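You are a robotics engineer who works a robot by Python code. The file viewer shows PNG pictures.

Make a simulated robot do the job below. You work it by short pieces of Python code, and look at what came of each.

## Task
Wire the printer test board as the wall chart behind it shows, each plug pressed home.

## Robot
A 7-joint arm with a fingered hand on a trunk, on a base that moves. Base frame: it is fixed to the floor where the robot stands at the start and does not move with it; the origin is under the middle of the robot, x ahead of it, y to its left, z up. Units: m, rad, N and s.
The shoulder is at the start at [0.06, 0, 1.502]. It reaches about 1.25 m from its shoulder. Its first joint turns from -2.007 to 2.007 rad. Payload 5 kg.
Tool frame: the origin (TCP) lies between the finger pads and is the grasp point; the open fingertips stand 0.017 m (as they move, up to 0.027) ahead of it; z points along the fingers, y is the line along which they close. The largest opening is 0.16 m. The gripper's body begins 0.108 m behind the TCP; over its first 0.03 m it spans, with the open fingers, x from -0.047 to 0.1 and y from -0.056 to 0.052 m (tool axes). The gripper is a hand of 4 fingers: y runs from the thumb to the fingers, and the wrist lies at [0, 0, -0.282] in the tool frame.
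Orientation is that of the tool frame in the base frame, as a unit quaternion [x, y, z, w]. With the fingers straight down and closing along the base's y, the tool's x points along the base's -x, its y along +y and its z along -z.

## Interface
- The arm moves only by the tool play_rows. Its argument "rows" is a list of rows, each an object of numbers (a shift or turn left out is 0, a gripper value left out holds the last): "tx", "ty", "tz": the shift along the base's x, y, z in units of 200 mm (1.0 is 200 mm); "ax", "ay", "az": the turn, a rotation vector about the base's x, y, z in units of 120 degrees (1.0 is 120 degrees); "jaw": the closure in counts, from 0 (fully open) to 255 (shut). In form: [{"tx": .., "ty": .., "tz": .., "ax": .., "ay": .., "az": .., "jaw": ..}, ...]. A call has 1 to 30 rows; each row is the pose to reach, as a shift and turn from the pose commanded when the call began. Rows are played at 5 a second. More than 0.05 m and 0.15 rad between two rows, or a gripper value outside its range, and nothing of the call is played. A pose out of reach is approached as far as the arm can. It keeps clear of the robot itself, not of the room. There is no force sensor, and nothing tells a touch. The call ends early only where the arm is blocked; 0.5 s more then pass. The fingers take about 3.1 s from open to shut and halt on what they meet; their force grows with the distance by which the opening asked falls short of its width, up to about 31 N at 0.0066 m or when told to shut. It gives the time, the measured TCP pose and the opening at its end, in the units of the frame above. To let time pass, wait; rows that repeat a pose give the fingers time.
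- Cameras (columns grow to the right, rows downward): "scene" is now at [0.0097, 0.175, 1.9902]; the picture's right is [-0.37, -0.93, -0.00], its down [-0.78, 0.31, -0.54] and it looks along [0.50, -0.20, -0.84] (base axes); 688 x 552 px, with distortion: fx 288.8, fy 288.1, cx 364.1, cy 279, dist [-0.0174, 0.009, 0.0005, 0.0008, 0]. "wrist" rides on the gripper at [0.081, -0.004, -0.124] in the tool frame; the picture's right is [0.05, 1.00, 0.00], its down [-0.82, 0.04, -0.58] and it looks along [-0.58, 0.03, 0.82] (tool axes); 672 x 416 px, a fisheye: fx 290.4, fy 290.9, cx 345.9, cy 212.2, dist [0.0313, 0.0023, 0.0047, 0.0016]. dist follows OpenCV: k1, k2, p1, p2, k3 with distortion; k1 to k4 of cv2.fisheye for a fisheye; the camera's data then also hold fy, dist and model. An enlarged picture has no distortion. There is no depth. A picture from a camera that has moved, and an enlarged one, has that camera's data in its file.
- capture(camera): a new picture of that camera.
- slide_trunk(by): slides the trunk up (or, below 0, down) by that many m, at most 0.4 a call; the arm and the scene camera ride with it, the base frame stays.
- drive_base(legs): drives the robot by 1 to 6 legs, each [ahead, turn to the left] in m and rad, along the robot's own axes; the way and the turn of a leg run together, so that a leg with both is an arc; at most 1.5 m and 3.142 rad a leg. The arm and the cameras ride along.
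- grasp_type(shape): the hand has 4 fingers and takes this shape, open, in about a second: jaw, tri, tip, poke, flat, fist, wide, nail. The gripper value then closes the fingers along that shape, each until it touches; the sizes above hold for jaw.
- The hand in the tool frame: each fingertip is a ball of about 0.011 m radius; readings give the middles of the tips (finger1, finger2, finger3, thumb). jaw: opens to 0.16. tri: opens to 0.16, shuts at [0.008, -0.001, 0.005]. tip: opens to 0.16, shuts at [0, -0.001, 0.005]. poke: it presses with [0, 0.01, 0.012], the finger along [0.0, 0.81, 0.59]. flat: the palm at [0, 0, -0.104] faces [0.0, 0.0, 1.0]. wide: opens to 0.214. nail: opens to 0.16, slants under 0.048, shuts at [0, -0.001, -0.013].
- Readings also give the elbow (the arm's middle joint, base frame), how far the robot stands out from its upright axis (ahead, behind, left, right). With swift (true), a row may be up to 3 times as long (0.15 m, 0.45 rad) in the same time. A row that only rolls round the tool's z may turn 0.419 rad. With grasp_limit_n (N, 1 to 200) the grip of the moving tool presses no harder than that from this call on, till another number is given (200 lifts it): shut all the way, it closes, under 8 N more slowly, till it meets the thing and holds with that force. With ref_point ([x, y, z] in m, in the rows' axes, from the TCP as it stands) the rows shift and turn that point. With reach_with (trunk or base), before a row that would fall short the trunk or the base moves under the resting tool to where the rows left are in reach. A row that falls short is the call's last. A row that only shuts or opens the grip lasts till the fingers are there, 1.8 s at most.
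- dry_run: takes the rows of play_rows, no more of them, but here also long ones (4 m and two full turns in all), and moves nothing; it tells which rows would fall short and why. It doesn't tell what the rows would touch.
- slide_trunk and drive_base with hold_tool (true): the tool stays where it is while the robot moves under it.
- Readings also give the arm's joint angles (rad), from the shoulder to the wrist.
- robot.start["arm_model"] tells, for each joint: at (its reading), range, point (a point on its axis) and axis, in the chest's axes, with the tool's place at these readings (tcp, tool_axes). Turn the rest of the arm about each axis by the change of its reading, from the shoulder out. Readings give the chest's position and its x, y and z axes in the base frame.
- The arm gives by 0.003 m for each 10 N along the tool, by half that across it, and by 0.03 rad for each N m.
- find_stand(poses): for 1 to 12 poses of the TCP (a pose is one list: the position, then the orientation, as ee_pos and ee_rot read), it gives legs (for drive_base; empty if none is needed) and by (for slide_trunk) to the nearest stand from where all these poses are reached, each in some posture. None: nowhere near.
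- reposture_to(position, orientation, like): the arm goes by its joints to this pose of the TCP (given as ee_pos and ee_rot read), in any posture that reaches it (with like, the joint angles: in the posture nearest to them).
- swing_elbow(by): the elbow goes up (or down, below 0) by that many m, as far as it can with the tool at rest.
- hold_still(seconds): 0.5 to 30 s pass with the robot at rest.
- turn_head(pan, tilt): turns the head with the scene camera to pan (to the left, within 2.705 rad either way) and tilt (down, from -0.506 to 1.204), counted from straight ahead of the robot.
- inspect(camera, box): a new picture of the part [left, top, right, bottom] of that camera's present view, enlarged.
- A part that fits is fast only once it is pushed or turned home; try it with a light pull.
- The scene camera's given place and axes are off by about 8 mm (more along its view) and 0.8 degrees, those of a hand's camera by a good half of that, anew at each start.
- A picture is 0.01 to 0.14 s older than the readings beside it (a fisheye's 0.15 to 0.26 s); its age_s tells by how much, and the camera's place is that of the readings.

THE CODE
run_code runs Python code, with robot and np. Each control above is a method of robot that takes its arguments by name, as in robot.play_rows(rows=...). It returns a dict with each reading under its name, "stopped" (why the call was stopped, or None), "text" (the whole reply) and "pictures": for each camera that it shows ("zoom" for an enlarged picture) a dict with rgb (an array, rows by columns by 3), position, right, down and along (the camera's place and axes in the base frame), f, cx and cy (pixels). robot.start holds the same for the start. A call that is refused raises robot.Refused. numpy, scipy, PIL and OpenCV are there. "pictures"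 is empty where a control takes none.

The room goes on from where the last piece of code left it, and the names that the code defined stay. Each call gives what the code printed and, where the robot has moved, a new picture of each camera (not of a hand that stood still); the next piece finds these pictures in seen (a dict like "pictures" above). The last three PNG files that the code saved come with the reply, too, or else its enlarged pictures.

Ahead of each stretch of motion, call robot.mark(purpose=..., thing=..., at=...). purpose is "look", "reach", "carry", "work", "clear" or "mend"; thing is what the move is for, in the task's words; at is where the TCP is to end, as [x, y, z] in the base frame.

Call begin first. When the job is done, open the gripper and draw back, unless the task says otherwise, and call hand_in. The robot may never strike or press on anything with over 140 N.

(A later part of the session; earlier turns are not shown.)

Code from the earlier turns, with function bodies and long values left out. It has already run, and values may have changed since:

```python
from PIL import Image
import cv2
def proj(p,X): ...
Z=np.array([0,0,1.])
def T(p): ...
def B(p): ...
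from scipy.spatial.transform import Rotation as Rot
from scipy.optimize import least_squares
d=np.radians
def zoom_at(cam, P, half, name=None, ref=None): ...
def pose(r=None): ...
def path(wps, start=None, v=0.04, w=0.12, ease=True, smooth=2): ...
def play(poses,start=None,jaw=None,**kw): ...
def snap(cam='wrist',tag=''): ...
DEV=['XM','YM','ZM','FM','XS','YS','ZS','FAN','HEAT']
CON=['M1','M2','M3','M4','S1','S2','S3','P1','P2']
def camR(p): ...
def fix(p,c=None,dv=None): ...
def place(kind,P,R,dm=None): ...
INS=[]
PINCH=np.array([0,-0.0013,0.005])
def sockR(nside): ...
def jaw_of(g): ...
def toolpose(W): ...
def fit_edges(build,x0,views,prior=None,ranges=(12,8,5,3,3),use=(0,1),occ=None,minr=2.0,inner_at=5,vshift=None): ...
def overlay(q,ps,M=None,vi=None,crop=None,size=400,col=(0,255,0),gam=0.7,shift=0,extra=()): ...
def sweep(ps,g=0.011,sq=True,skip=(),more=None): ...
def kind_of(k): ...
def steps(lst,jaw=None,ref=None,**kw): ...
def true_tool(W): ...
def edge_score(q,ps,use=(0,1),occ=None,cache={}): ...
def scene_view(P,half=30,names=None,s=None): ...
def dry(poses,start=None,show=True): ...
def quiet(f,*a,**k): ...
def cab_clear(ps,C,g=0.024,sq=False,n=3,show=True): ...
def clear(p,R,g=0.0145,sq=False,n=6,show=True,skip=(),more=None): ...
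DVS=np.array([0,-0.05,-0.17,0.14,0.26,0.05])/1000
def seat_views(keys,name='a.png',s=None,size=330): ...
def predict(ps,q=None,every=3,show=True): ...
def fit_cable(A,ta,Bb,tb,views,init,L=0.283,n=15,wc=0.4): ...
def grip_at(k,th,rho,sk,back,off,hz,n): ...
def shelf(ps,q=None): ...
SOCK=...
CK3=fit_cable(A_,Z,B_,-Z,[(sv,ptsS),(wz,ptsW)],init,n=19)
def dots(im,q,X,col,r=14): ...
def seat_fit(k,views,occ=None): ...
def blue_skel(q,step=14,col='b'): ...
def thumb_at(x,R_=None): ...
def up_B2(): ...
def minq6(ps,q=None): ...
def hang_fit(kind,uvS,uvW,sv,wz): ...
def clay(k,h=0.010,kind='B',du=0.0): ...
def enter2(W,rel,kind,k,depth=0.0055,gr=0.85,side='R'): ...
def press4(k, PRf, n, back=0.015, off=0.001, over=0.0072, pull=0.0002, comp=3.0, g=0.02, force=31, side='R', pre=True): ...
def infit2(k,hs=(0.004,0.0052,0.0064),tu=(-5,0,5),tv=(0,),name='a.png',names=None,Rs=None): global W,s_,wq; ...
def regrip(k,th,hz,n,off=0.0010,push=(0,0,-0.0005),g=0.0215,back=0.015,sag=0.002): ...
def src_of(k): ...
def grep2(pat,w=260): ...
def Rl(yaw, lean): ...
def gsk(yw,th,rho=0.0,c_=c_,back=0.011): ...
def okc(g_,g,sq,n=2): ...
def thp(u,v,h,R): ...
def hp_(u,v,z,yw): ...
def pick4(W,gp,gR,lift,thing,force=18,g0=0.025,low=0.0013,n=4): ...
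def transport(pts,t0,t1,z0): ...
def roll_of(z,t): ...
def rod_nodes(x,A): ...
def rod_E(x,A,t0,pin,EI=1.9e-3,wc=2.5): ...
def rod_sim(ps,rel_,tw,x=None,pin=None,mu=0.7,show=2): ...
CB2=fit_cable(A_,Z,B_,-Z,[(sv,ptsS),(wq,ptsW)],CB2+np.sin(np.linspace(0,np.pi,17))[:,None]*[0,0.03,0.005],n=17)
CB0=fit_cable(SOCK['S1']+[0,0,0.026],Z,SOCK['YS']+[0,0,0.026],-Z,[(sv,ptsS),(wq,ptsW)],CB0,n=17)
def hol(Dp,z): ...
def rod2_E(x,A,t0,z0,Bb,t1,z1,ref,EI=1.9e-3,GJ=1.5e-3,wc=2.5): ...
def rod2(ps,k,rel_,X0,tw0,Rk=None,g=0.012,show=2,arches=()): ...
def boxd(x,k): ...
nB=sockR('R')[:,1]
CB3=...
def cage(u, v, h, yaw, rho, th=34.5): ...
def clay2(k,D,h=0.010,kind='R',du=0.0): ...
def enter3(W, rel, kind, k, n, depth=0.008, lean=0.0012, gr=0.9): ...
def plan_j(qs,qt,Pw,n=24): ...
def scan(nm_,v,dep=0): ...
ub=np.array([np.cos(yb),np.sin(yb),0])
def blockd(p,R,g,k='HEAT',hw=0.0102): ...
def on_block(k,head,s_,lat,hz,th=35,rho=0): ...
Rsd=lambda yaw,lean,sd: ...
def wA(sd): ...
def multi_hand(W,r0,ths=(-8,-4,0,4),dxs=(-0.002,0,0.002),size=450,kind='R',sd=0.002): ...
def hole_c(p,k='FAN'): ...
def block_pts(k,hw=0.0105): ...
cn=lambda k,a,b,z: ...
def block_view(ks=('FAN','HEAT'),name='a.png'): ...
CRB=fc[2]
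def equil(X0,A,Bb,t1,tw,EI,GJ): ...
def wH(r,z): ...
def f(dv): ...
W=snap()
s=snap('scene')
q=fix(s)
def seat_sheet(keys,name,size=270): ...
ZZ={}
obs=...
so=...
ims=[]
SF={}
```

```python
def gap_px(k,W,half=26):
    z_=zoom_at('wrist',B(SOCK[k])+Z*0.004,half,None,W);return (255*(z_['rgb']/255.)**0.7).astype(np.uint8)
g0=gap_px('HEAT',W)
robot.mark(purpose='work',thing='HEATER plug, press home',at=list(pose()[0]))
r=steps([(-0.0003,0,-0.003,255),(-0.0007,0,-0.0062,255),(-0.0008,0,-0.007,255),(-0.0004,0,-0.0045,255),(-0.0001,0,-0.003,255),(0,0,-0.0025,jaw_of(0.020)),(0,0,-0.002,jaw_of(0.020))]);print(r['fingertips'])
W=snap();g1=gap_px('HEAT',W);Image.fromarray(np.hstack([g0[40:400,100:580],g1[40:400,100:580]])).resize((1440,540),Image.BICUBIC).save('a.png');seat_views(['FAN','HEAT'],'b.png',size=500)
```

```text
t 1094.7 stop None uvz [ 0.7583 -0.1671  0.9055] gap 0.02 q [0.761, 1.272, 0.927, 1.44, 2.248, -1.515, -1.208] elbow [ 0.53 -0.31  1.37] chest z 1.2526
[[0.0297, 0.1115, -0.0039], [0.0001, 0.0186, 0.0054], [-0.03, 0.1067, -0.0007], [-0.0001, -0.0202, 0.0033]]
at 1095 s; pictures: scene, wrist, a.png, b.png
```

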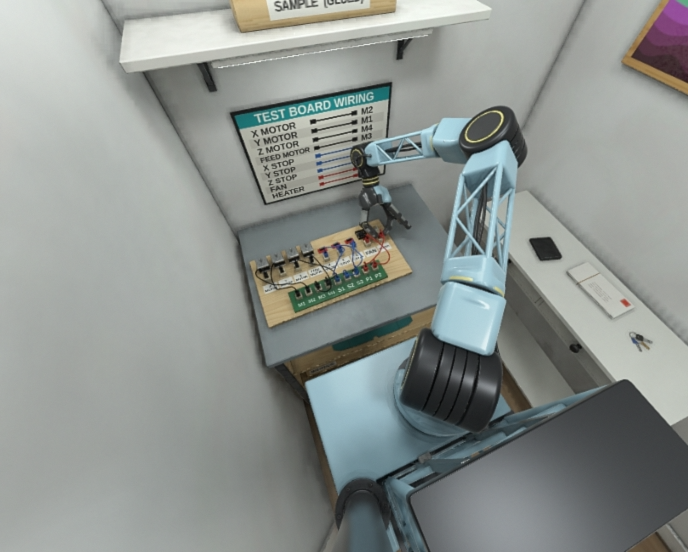

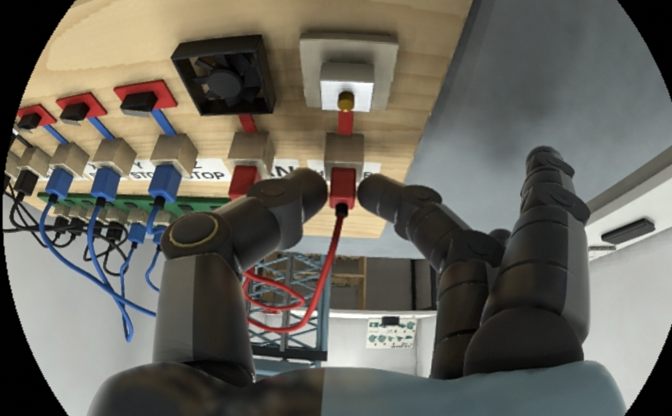

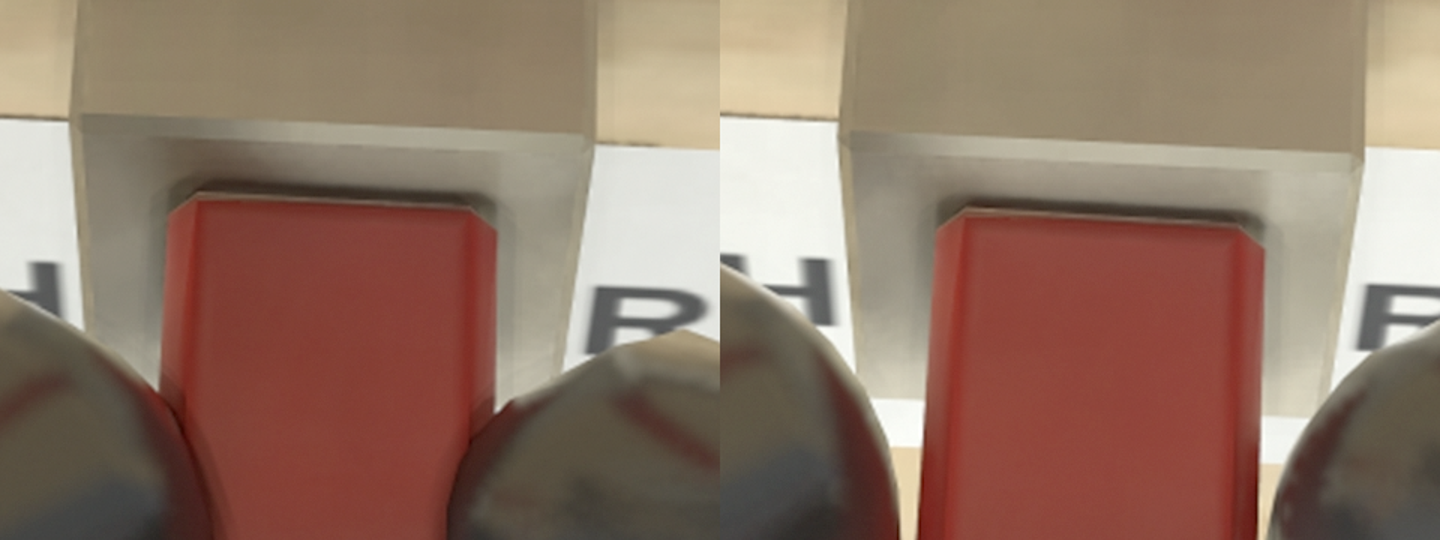

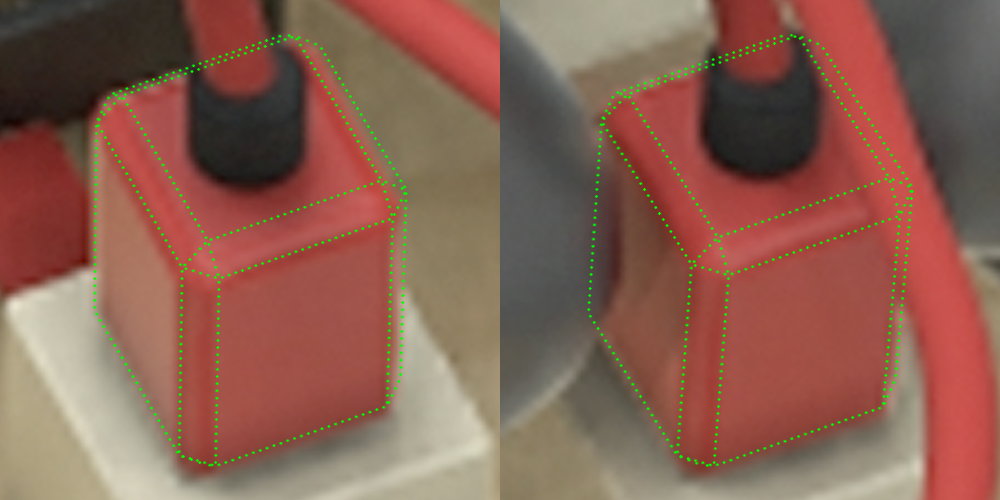

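```python
sv=quiet(scene_view,B([0.69,-0.04,0.95]),45,['HEAT']);wq0=fix(W)
CRA=fit_cable(SOCK['P1']+[0,0,0.026],Z,SOCK['HEAT']+[0,0,0.026],-Z,[(wq0,[(340,222),(335,245),(326,272),(315,298),(303,318),(280,327),(255,322)])],[SOCK['P1']+[0,0,0.026],[0.625,-0.053,0.955],[0.635,-0.09,0.99],[0.68,-0.14,0.99],[0.735,-0.16,0.955],SOCK['HEAT']+[0,0,0.026]],n=15);print(np.round(CRA[::2],3).tolist())
cabs=(CRA,CRB,CB0,CB2,CB3);p0,R0=pose();bt=-R0[:,2]
g2=grip_at('YS',29,0,0,0.015,0.0,0.001,nB);g2=(g2[0]+B([-0.0008,-0.0004,0]),g2[1]);b2=-g2[1][:,2]
f=lambda t:(p0+bt*0.05*t+(Z*0.008)*t**1.2,R0)
ps0=[f(0.03),f(0.16),f(0.45),f(0.85)]
ps1=path([(B([0.793,-0.145,0.963]),g2[1]),(B([0.795,-0.08,0.965]),g2[1]),(B([0.79,-0.02,0.963]),g2[1]),(g2[0]+b2*0.045,g2[1]),(g2[0]+b2*0.012,g2[1])],ps0[-1],v=0.03);al=ps0+ps1+[ps1[-1]]
shelf(al);sweep(al[2:],0.022,False);[cab_clear(al[3:],C_,0.022,False,1) for C_ in cabs];predict(al,every=50)
clear(*g2,0.021,False,n=5,skip=('plugYS','bootYS'));clear(g2[0]-Z*0.004,g2[1],0.011,True,n=6,skip=('plugYS','bootYS'));print(dry(al))
```

```text
cost 5.0
[[0.631, -0.055, 0.913], [0.621, -0.068, 0.95], [0.618, -0.101, 0.971], [0.638, -0.134, 0.98], [0.675, -0.146, 0.986], [0.714, -0.148, 0.977], [0.743, -0.159, 0.951], [0.752, -0.167, 0.913]]
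  shelf (with 5 cm for brackets) 0.070  left wall 0.306
  min clearance [((4.4, 'thtip', 'plugYS'), 11), ((4.4, 'thtip', 'plugYS'), 12), ((8.4, 'thtip', 'bootYS'), 10)]
  cable [(np.float64(18.3), 9, 'f3tip', [0.735, -0.154, 0.961])]
  cable [(np.float64(3.3), 10, 'f3d', [0.736, -0.109, 0.94])]
  cable [(np.float64(8.3), 10, 'thtip', [0.746, 0.001, 0.917])]
  cable [(np.float64(6.4), 10, 'f2dip', [0.745, -0.05, 0.934])]
  cable [(np.float64(10.7), 10, 'thdip', [0.743, 0.059, 0.935])]
0 [ 0.76  1.27  0.93  1.44  2.25 -1.52 -1.21] [ 0.53 -0.31  1.37] 
14 [ 0.6   1.24  0.98  1.56  2.3  -1.43 -0.97] [ 0.57 -0.24  1.39] 
  elbow max v -0.23 max u 0.57  min q6 -1.58  q7 -1.23..-0.97  q5 2.25..2.33
   [(5.9, 'f2dip', 'plugZS'), (6.0, 'thdip', 'plugXS'), (6.3, 'thdip', 'bootXS'), (6.6, 'f2dip', 'bootZS'), (7.4, 'thtip', 'YS')]
   [(0.7, 'f1tip', 'fan'), (1.4, 'thtip', 'YS'), (2.4, 'f2tip', 'YS'), (4.8, 'f1tip', 'FAN'), (6.9, 'thm', 'bootXS'), (7.8, 'f2m', 'bootZS')]
True
at 1095 s; pictures: scene, wrist, 4298_zoom.png, 4299_zoom.png, 4300_zoom.png
```

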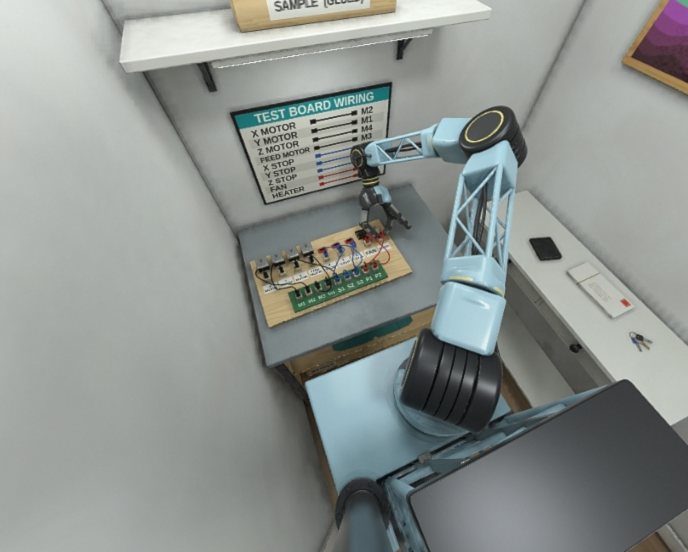

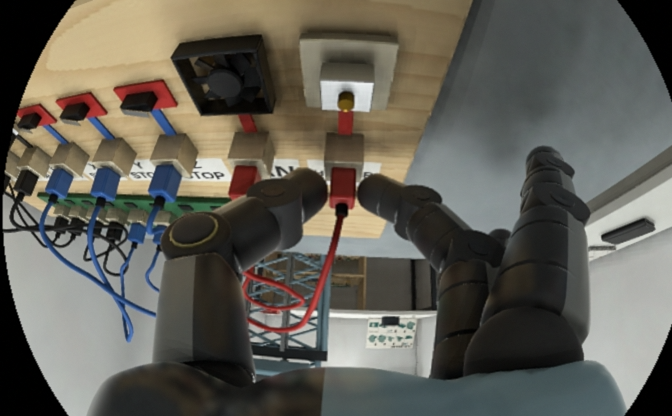

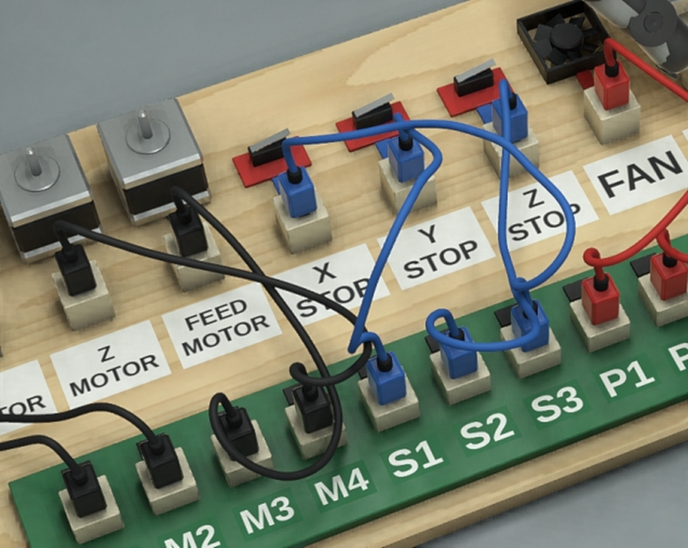

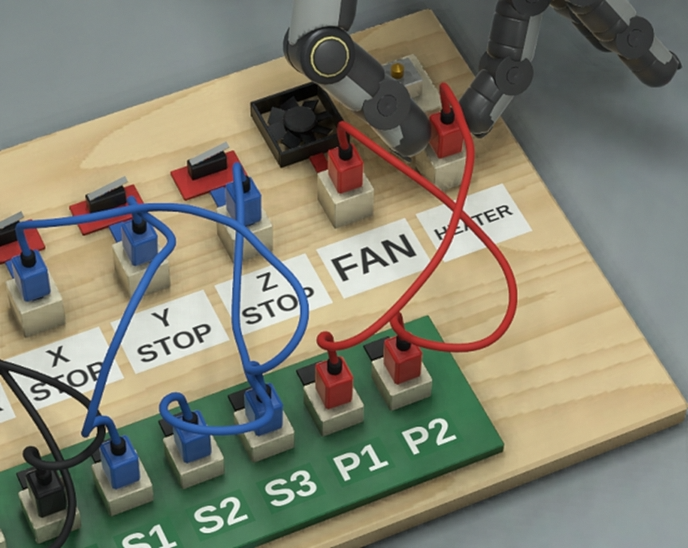

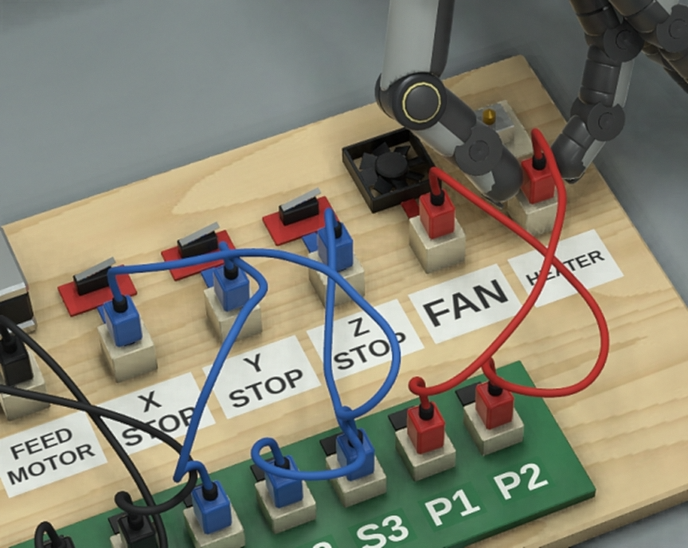

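```python
g2=grip_at('XS',29,0,0,0.015,0.0005,0.001,nB);b2=-g2[1][:,2]
ps1=path([(B([0.793,-0.145,0.966]),g2[1]),(B([0.797,-0.06,0.972]),g2[1]),(B([0.792,0.03,0.968]),g2[1]),(g2[0]+b2*0.048,g2[1]),(g2[0]+b2*0.016,g2[1])],ps0[-1],v=0.035);al=ps0+ps1+[ps1[-1]]
shelf(al);sweep(al[2:],0.022,False);[cab_clear(al[3:],C_,0.022,False,1) for C_ in cabs+(CK3,)];predict(al,every=50)
clear(*g2,0.021,False,n=5,skip=('plugXS','bootXS'));clear(g2[0]-Z*0.004,g2[1],0.011,True,n=6,skip=('plugXS','bootXS'));[cab_clear([g2],C_,0.011,True,1) for C_ in cabs]
if dry(al):
    robot.mark(purpose='clear',thing='red plug in HEATER',at=list(ps0[-1][0]))
    robot.mark(purpose='mend',thing='X STOP plug, 1 mm proud: press it home',at=list(g2[0]))
    r=play(al,None,[jaw_of(0.020)]*3+[jaw_of(0.0225)]*(len(al)-3))
    W=snap();ims=[]
    for k in('ZM','FM','XS','YS','ZS','FAN','HEAT','S1'):
        z_=zoom_at('wrist',B(SOCK[k])+Z*0.006,20 if k in('XS','YS','FM') else 14,None,W);im=cv2.resize((255*(z_['rgb']/255.)**0.6).astype(np.uint8),(340,340),interpolation=cv2.INTER_AREA);cv2.putText(im,k,(5,20),0,0.7,(255,255,0),2);ims.append(im)
    Image.fromarray(np.vstack([np.hstack(ims[:4]),np.hstack(ims[4:])])).save('c.png')
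    z_=zoom_at('wrist',B(SOCK['XS'])+Z*0.006,26,None,W);im=(255*(z_['rgb']/255.)**0.7).astype(np.uint8)
    for pt in proj(fix(z_),block_pts('XS',0.0107)): cv2.circle(im,tuple((pt*16).astype(int).tolist()),20,(255,0,0),-1,cv2.LINE_AA,4)
    Image.fromarray(im).save('a.png')
```

```text
shelf (with 5 cm for brackets) 0.063  left wall 0.250
  min clearance [((6.5, 'thtip', 'plugXS'), 11), ((6.5, 'thtip', 'plugXS'), 12), ((11.7, 'f2tip', 'bootHEAT'), 0)]
  cable [(np.float64(22.2), 0, 'thtip', [0.747, -0.163, 0.941])]
  cable [(np.float64(28.1), 10, 'f3tip', [0.739, -0.108, 0.938])]
  cable [(np.float64(11.1), 10, 'f2dip', [0.743, 0.003, 0.931])]
  cable [(np.float64(4.7), 10, 'f3dip', [0.732, -0.045, 0.95])]
  cable [(np.float64(7.9), 10, 'thtip', [0.745, 0.059, 0.92])]
  cable [(np.float64(39.7), 10, 'thdip', [0.708, 0.117, 0.929])]
0 [ 0.76  1.27  0.93  1.44  2.25 -1.52 -1.21] [ 0.53 -0.31  1.37] 
14 [ 0.52  1.25  0.99  1.55  2.32 -1.42 -0.91] [ 0.59 -0.21  1.39] 
  elbow max v -0.20 max u 0.59  min q6 -1.58  q7 -1.23..-0.91  q5 2.25..2.35
   [(6.0, 'thdip', 'bootFM'), (6.2, 'thdip', 'plugFM'), (6.6, 'f2dip', 'plugYS'), (7.0, 'f2dip', 'bootYS'), (7.6, 'thtip', 'XS')]
   [(1.6, 'thtip', 'XS'), (2.2, 'f2tip', 'XS'), (6.1, 'f1tip', 'ZS'), (7.3, 'thm', 'bootFM'), (7.9, 'f1tip', 'board'), (8.1, 'thdip', 'plugFM')]
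  cable [(np.float64(79.7), 0, 'f3tip', [0.631, -0.055, 0.913])]
  cable [(np.float64(60.7), 0, 'f3tip', [0.742, -0.108, 0.936])]
  cable [(np.float64(9.7), 0, 'f2m', [0.744, 0.003, 0.927])]
  cable [(np.float64(2.0), 0, 'f3dip', [0.734, -0.045, 0.948])]
  cable [(np.float64(5.0), 0, 'thtip', [0.744, 0.057, 0.913])]
t 1098.1 stop None uvz [0.7548 0.0541 0.9218] gap 0.0235 q [0.531, 1.248, 0.998, 1.55, 2.314, -1.422, -0.904] elbow [ 0.58 -0.21  1.39] chest z 1.2526
 err mm [ 0.  -1.8  0.1] rot [-0.0019  0.0006 -0.0015]
at 1098 s; pictures: scene, wrist, c.png, a.png
```

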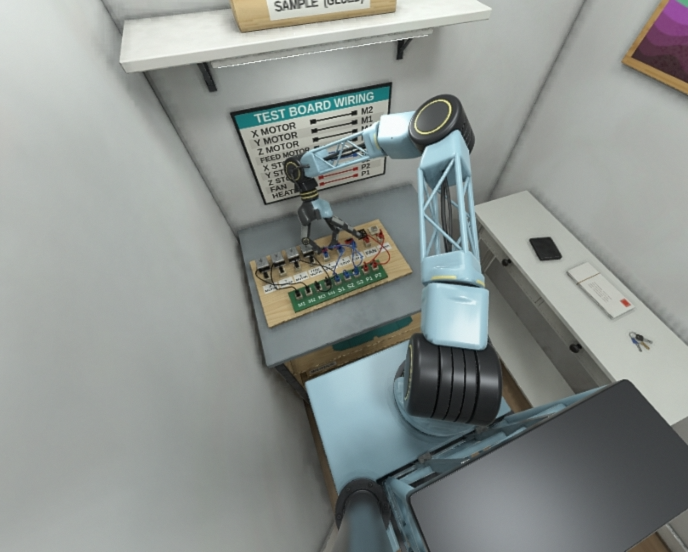

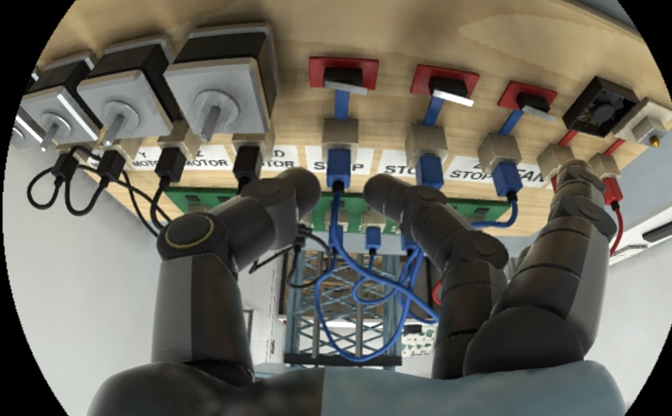

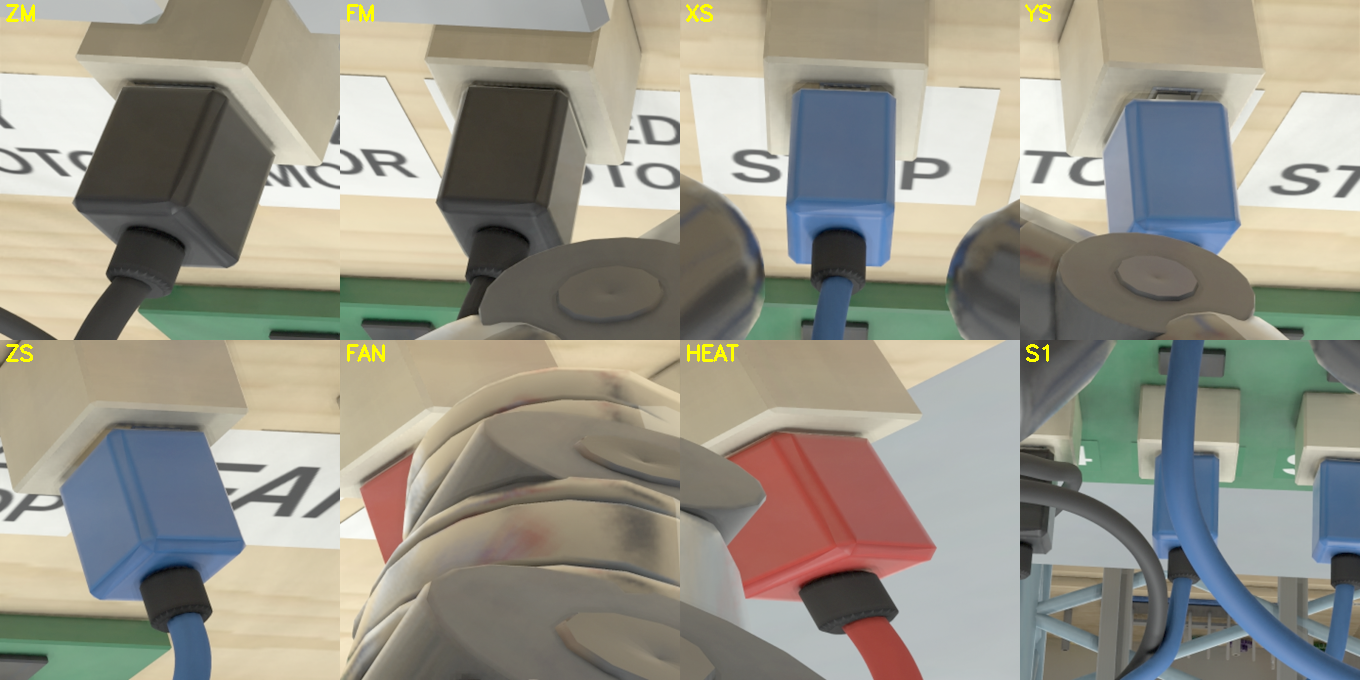

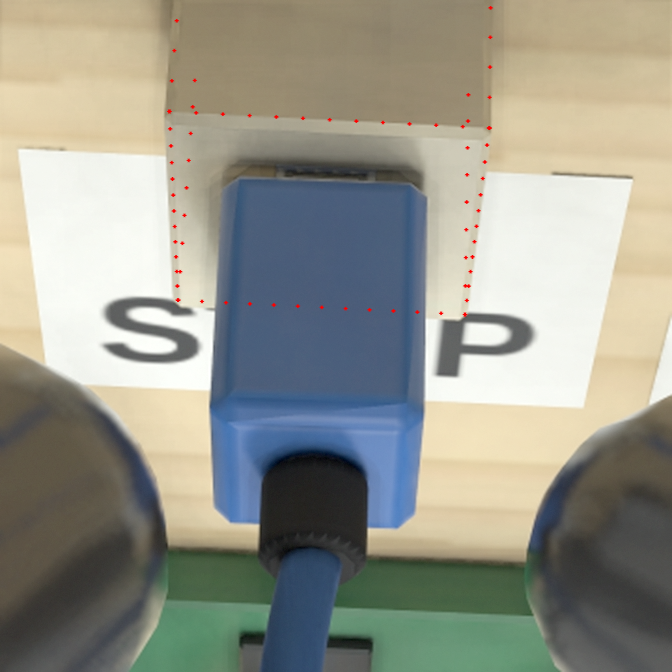

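```python
P,R=toolpose(W);Rc_=camR(W);W['dv']=np.r_[0,-0.0003,0,0,0,0];st=true_tool(W);g1_=(g2[0]+B([0,-0.0002,-0.0003]),g2[1])
ps=[((st[0]+g1_[0])/2,g1_[1]),g1_,g1_,g1_]+[(g1_[0]+Z*z,g1_[1]) for z in(-0.0008,-0.0035,-0.0062,-0.0068,-0.0045,-0.003,-0.003)]
r=play(ps,st,[jaw_of(0.0215),jaw_of(0.020)]+[255]*9,grasp_limit_n=24);print(r['fingertips'])
W=snap()
def xs_view(k,W):
    z_=zoom_at('wrist',B(SOCK[k])+Z*0.006,26,None,W);im=(255*(z_['rgb']/255.)**0.7).astype(np.uint8);P,R=toolpose(W)
    print('pinch by reading',np.round((T(P+R@PINCH)-SOCK[k])*1000,1),'block back edge px',np.round(proj(fix(z_),B(SOCK[k]+ub*0.0103))))
    return im
x1=xs_view('XS',W);Image.fromarray(x1).save('a.png')
```

```text
t 1101.4 stop None uvz [0.7463 0.0571 0.9066] gap 0.0109 q [0.527, 1.264, 0.986, 1.566, 2.299, -1.398, -0.892] elbow [ 0.58 -0.21  1.38] chest z 1.2525
 err mm [-0.7  1.6  2.1] rot [-0.0038  0.0004 -0.001 ]
[[0.0303, 0.095, 0.0034], [0.0002, 0.015, 0.0044], [-0.0299, 0.0962, 0.0048], [0.0001, -0.0164, 0.0033]]
pinch by reading [-0.2  0.5 14.1] block back edge px [329. 103.]
at 1101 s; pictures: scene, wrist, a.png
```

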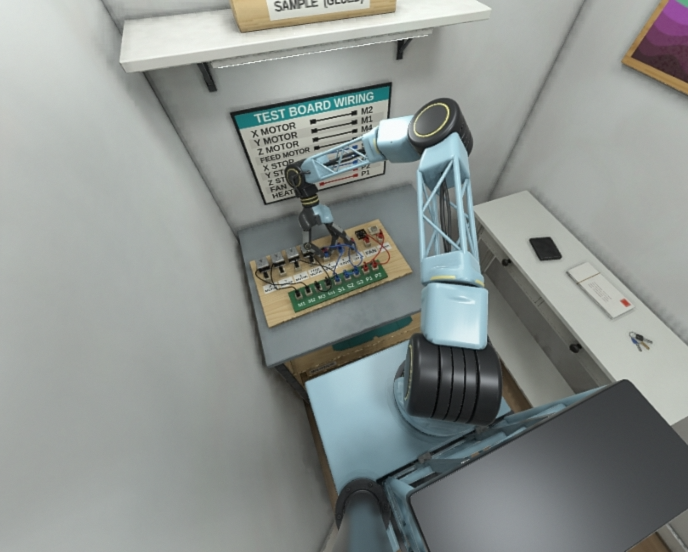

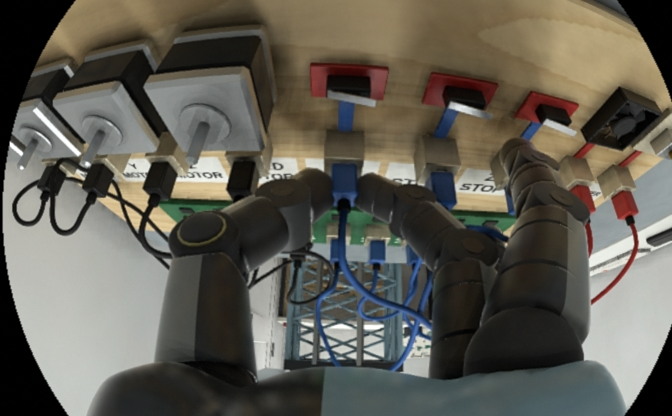

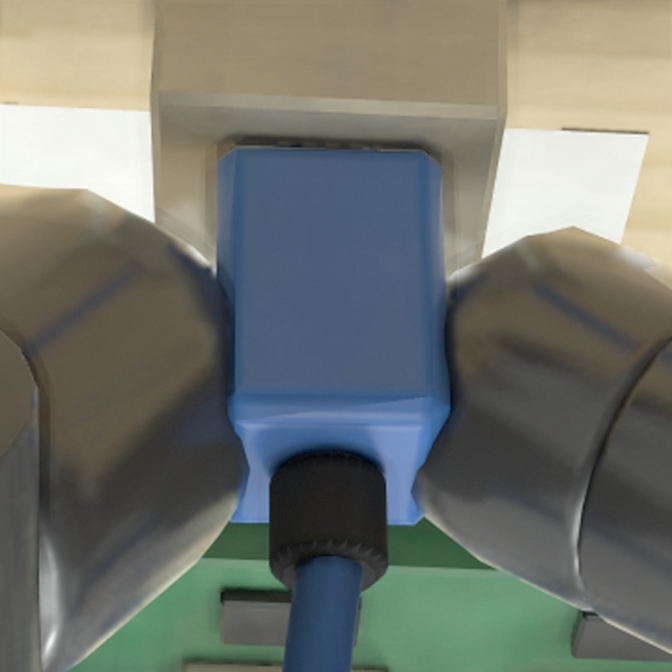

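```python
robot.mark(purpose='work',thing='X STOP plug, light pull',at=list(pose()[0]+Z*0.0015))
r=steps([(0,0,0.002,255),(0,0,0.0034,255),(0,0,0.0034,255)]);print(r['fingertips'])
W=snap();x2=xs_view('XS',W);Image.fromarray(np.hstack([x1,x2])).save('a.png')
```

```text
t 1102.1 stop None uvz [0.7463 0.0572 0.9069] gap 0.0108 q [0.527, 1.264, 0.986, 1.567, 2.299, -1.396, -0.89] elbow [ 0.58 -0.21  1.38] chest z 1.2525
[[0.0303, 0.095, 0.0034], [0.0002, 0.015, 0.0044], [-0.0299, 0.0962, 0.0048], [0.0001, -0.0164, 0.0033]]
pinch by reading [-0.2  0.6 14.3] block back edge px [331. 109.]
at 1102 s; pictures: scene, wrist, a.png
```

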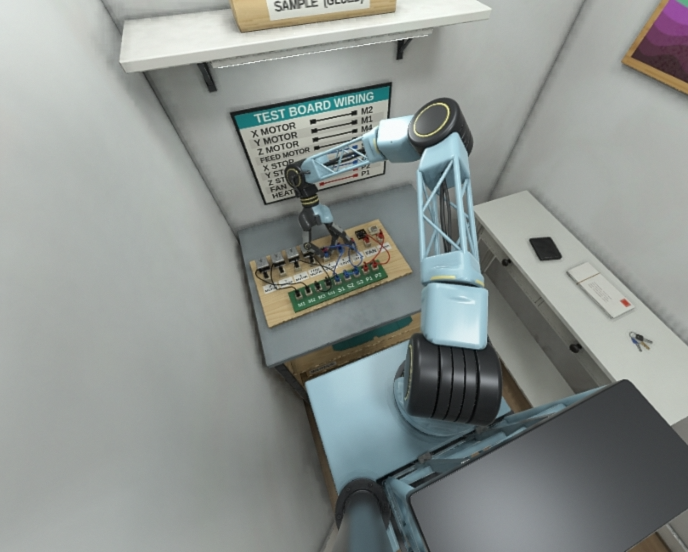

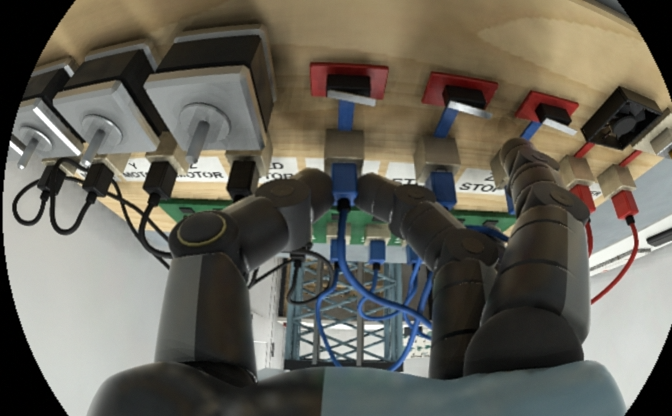

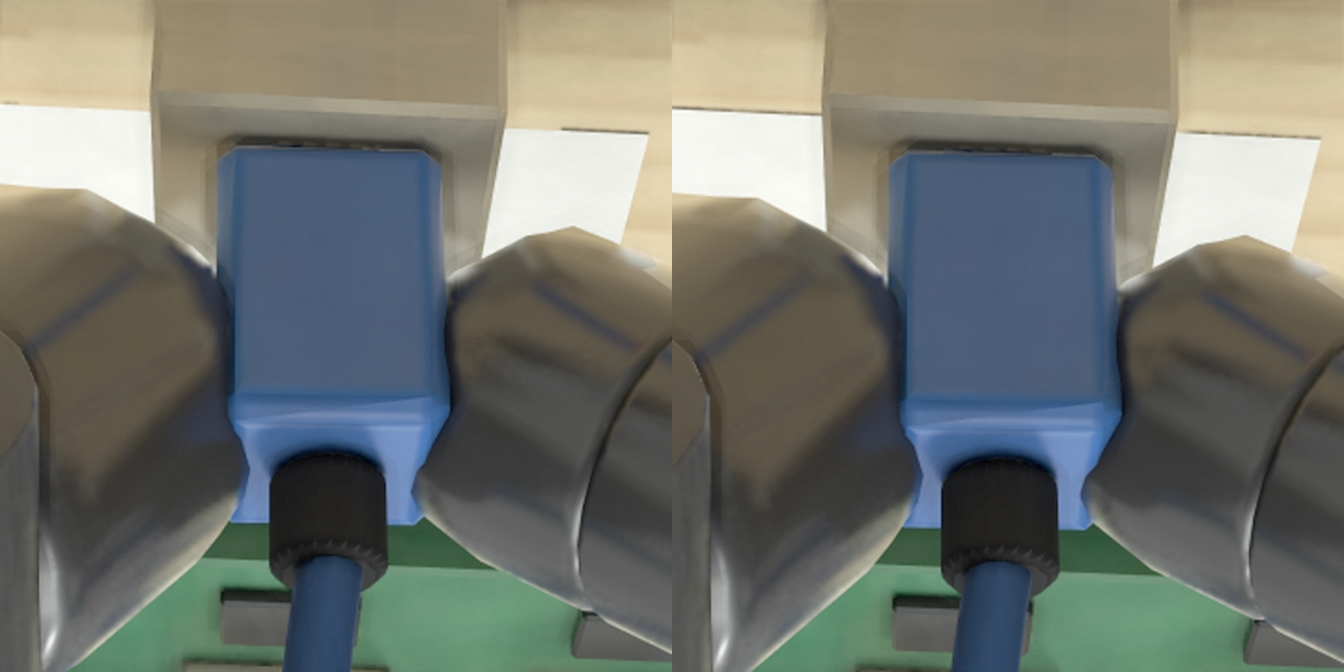

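```python
r=steps([(0,0,0.001,255),(0,0,0.001,255),(0,0,0.001,255)]);print(r['fingertips'])
W=snap();x3=xs_view('XS',W);Image.fromarray(np.hstack([x2,x3])).save('a.png')
```

```text
t 1102.8 stop None uvz [0.7463 0.0573 0.9071] gap 0.0108 q [0.527, 1.262, 0.986, 1.567, 2.299, -1.396, -0.89] elbow [ 0.59 -0.21  1.38] chest z 1.2526
[[0.0303, 0.095, 0.0034], [0.0002, 0.015, 0.0044], [-0.0299, 0.0962, 0.0048], [0.0001, -0.0164, 0.0033]]
pinch by reading [-0.3  0.7 14.4] block back edge px [332. 107.]
at 1103 s; pictures: scene, wrist, a.png
```

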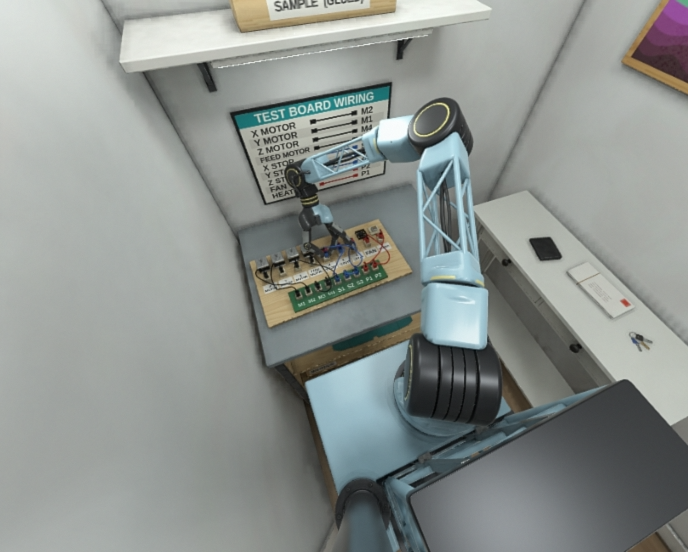

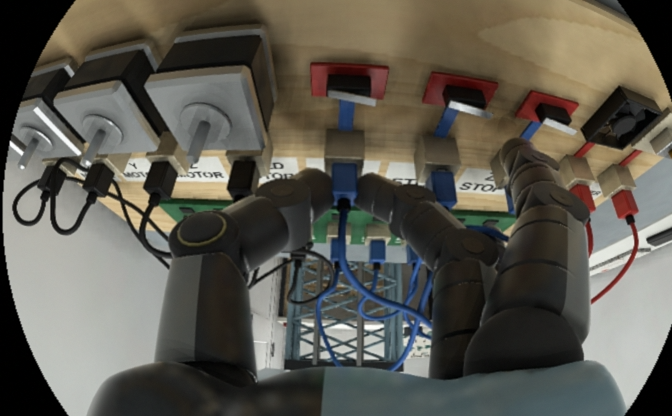

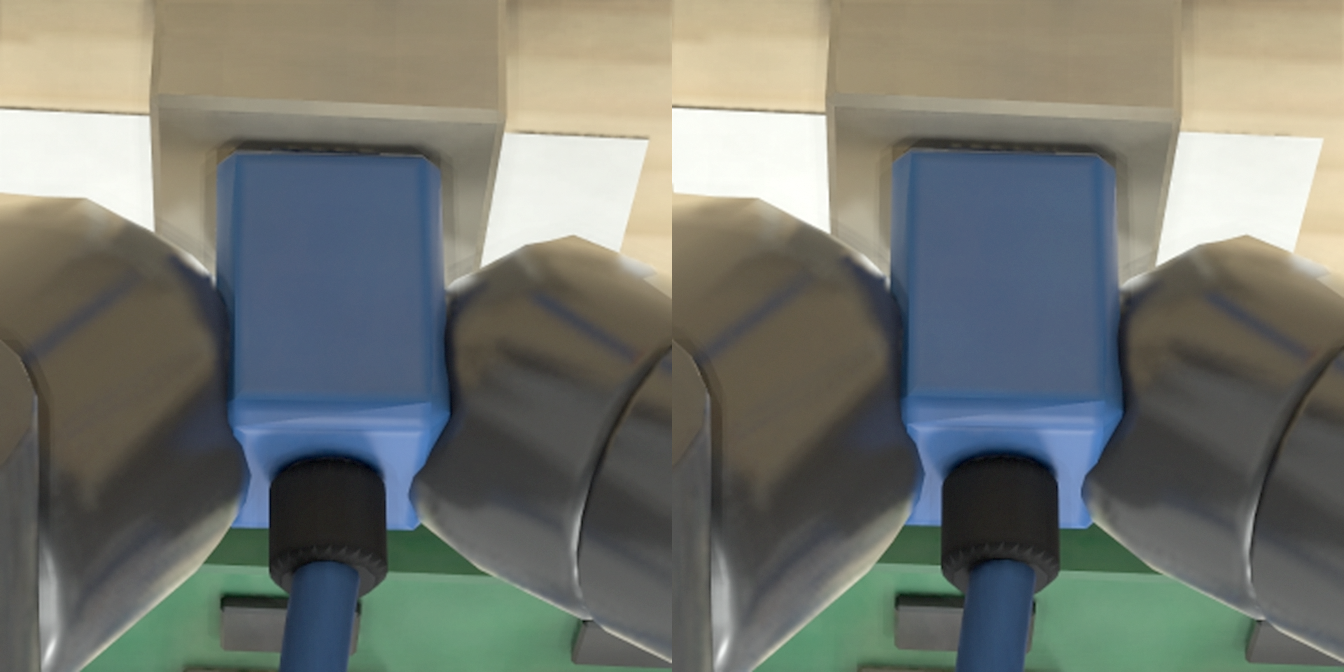

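```python
sv=quiet(scene_view,B([0.71,-0.02,0.94]),32,['HEAT']);Image.fromarray(sv['rgb']).save('a.png')
print(np.round(CB0[-7:],3).tolist());print(np.round(CB3[-8:],3).tolist());print(np.round(CB2[-6:],3).tolist())
def shoulder(yaw,th,hz,du=0.0,dv=0.0): R_=Rl(2+yaw,th);return B(SOCK['YS']+[du,dv,hz])-R_@PINCH,R_
for th in(29,36,42):
    for yaw in(0,6,12,18):
        g_=shoulder(yaw,th,0.024);o=clear(*g_,0.007,False,show=False,skip=('plugYS','bootYS'))
        print(th,yaw,o[0],[(float(a[0]),a[2]) for a in(min(cab_clear([g_],C_,0.007,False,show=False)) for C_ in(CRB,CB2,CB3,CRA))],'wall',[a for a in o if a[2]=='backwall'][0][0])
```

```text
[[0.681, 0.015, 0.991], [0.695, 0.011, 0.981], [0.709, 0.009, 0.97], [0.723, 0.007, 0.959], [0.735, 0.005, 0.946], [0.743, 0.003, 0.931], [0.746, 0.001, 0.913]]
[[0.686, 0.002, 0.992], [0.695, 0.016, 0.987], [0.704, 0.029, 0.979], [0.714, 0.039, 0.968], [0.725, 0.047, 0.957], [0.737, 0.055, 0.947], [0.744, 0.059, 0.931], [0.744, 0.057, 0.913]]
[[0.692, -0.036, 0.969], [0.709, -0.039, 0.964], [0.724, -0.043, 0.956], [0.737, -0.046, 0.945], [0.746, -0.051, 0.931], [0.748, -0.055, 0.913]]
29 0 (12.4, 'thtip', 'YS') [(-0.7, 'f3d'), (9.3, 'f2m'), (11.4, 'thm'), (21.6, 'f3tip')] wall 87.9
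29 6 (12.4, 'thtip', 'YS') [(5.2, 'f3d'), (12.3, 'f2dip'), (6.7, 'thm'), (21.6, 'f3tip')] wall 89.0
29 12 (11.2, 'thdip', 'bootXS') [(12.2, 'f3tip'), (14.2, 'f2dip'), (2.1, 'thm'), (26.3, 'f3tip')] wall 91.7
29 18 (10.5, 'thdip', 'bootXS') [(19.7, 'f3tip'), (16.5, 'f2dip'), (-2.2, 'thm'), (34.9, 'f3tip')] wall 95.8
36 0 (12.3, 'thtip', 'YS') [(2.1, 'f3d'), (11.4, 'f2m'), (13.1, 'thm'), (20.7, 'f3tip')] wall 58.3
36 6 (12.3, 'thdip', 'bootXS') [(8.3, 'f3d'), (13.5, 'f2dip'), (9.2, 'thm'), (22.5, 'f3tip')] wall 59.7
36 12 (10.5, 'thdip', 'bootXS') [(14.7, 'f3tip'), (15.7, 'f2dip'), (4.3, 'thm'), (28.7, 'f3tip')] wall 63.0
36 18 (9.3, 'thdip', 'bootXS') [(22.9, 'f3tip'), (18.1, 'f2dip'), (-0.5, 'thm'), (38.1, 'f3tip')] wall 68.0
42 0 (12.3, 'thtip', 'YS') [(4.6, 'f3d'), (12.5, 'f2dip'), (14.4, 'thm'), (20.5, 'f3tip')] wall 35.0
42 6 (12.0, 'thdip', 'plugXS') [(10.5, 'f3tip'), (14.5, 'f2dip'), (10.5, 'thm'), (23.8, 'f3tip')] wall 36.6
42 12 (10.0, 'thdip', 'bootXS') [(17.1, 'f3tip'), (16.9, 'f2dip'), (6.1, 'thm'), (31.1, 'f3tip')] wall 40.3
42 18 (8.5, 'thm', 'bootXS') [(25.7, 'f3tip'), (19.5, 'f2dip'), (0.9, 'thm'), (41.1, 'f3tip')] wall 46.1
at 1103 s; pictures: a.png
```

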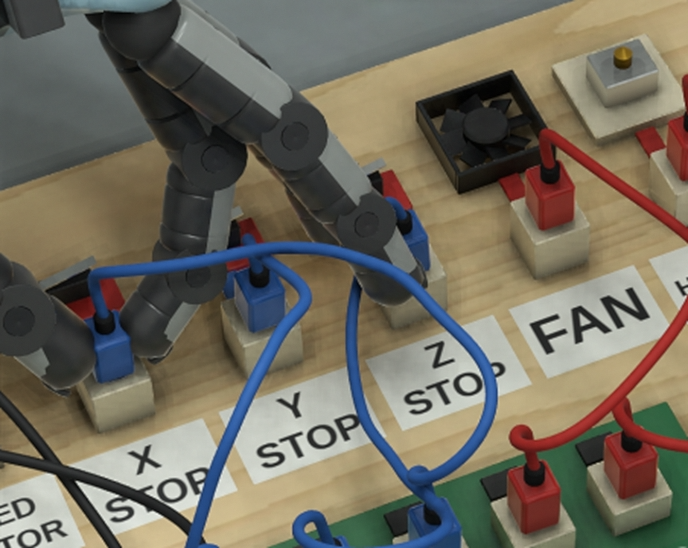

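```python
p0,R0=pose();p0=p0+Z*0.0005;bt=-R0[:,2];cmd=(p0+Z*0.0021,R0)
f=lambda t:(p0+bt*0.045*t+(Z*0.006)*t**1.2,R0)
ps0=[(p0-Z*0.001,R0),(p0-Z*0.003,R0),(p0-Z*0.0018,R0),(p0-Z*0.0012,R0),(p0-Z*0.0005,R0),f(0.06),f(0.3),f(0.7)]
pr_=shoulder(6,38,0.036,0.010,-0.0005)
ps1=path([(B([0.778,0.045,0.952]),Rl(4,32)),(B([0.782,0.012,0.951]),pr_[1]),(pr_[0]-pr_[1][:,2]*0.012,pr_[1]),pr_],ps0[-1],v=0.022);al=ps0+ps1+[pr_]
shelf(al);sweep(al[6:],0.021,False);[cab_clear(al[7:],C_,0.018,False,1) for C_ in cabs];predict(al,every=50)
if dry(al,cmd):
    robot.mark(purpose='mend',thing='Y STOP plug, 1 mm proud and leaning: press it home',at=list(shoulder(6,38,0.026)[0]))
    r=play(al,cmd,[255]*2+[jaw_of(0.0205)]*6+[jaw_of(0.016)]*(len(al)-8))
    W=snap();ims=[]
    for k in('FM','XS','ZS','FAN'):
        z_=zoom_at('wrist',B(SOCK[k])+Z*0.006,18,None,W);im=cv2.resize((255*(z_['rgb']/255.)**0.6).astype(np.uint8),(340,340),interpolation=cv2.INTER_AREA);cv2.putText(im,k,(5,20),0,0.7,(255,255,0),2);ims.append(im)
    Image.fromarray(np.hstack(ims)).save('c.png')
    z_=zoom_at('wrist',B(SOCK['YS'])+Z*0.012,30,None,W);im=(255*(z_['rgb']/255.)**0.7).astype(np.uint8)
    for pt in proj(fix(z_),block_pts('YS',0.0107)): cv2.circle(im,tuple((pt*16).astype(int).tolist()),20,(255,0,0),-1,cv2.LINE_AA,4)
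    Image.fromarray(im).save('a.png');seat_views(['XS','YS','ZS','S2'],'b.png')
```

```text
shelf (with 5 cm for brackets) 0.077  left wall 0.247
  min clearance [((5.5, 'f2tip', 'plugXS'), 0), ((7.4, 'thtip', 'bootYS'), 8), ((7.4, 'thtip', 'bootYS'), 9)]
  cable [(np.float64(25.6), 7, 'f3tip', [0.74, -0.157, 0.956])]
  cable [(np.float64(21.6), 7, 'f3tip', [0.742, -0.108, 0.936])]
  cable [(np.float64(6.2), 7, 'thtip', [0.745, 0.002, 0.924])]
  cable [(np.float64(16.5), 7, 'f2dip', [0.745, -0.05, 0.934])]
  cable [(np.float64(11.2), 0, 'thtip', [0.744, 0.059, 0.931])]
0 [ 0.53  1.26  0.99  1.57  2.3  -1.4  -0.89] [ 0.59 -0.21  1.38] 
15 [ 0.52  1.3   0.97  1.41  2.32 -1.63 -1.09] [ 0.59 -0.21  1.36] 
  elbow max v -0.19 max u 0.60  min q6 -1.69  q7 -1.11..-0.89  q5 2.30..2.34
t 1106.1 stop None uvz [0.76   0.0004 0.9249] gap 0.0155 q [0.515, 1.306, 0.969, 1.401, 2.321, -1.639, -1.093] elbow [ 0.59 -0.21  1.36] chest z 1.2526
 err mm [ 0.7  0.9 -2.4] rot [-0.0002  0.0056 -0.0008]
at 1106 s; pictures: scene, wrist, c.png, a.png, b.png
```

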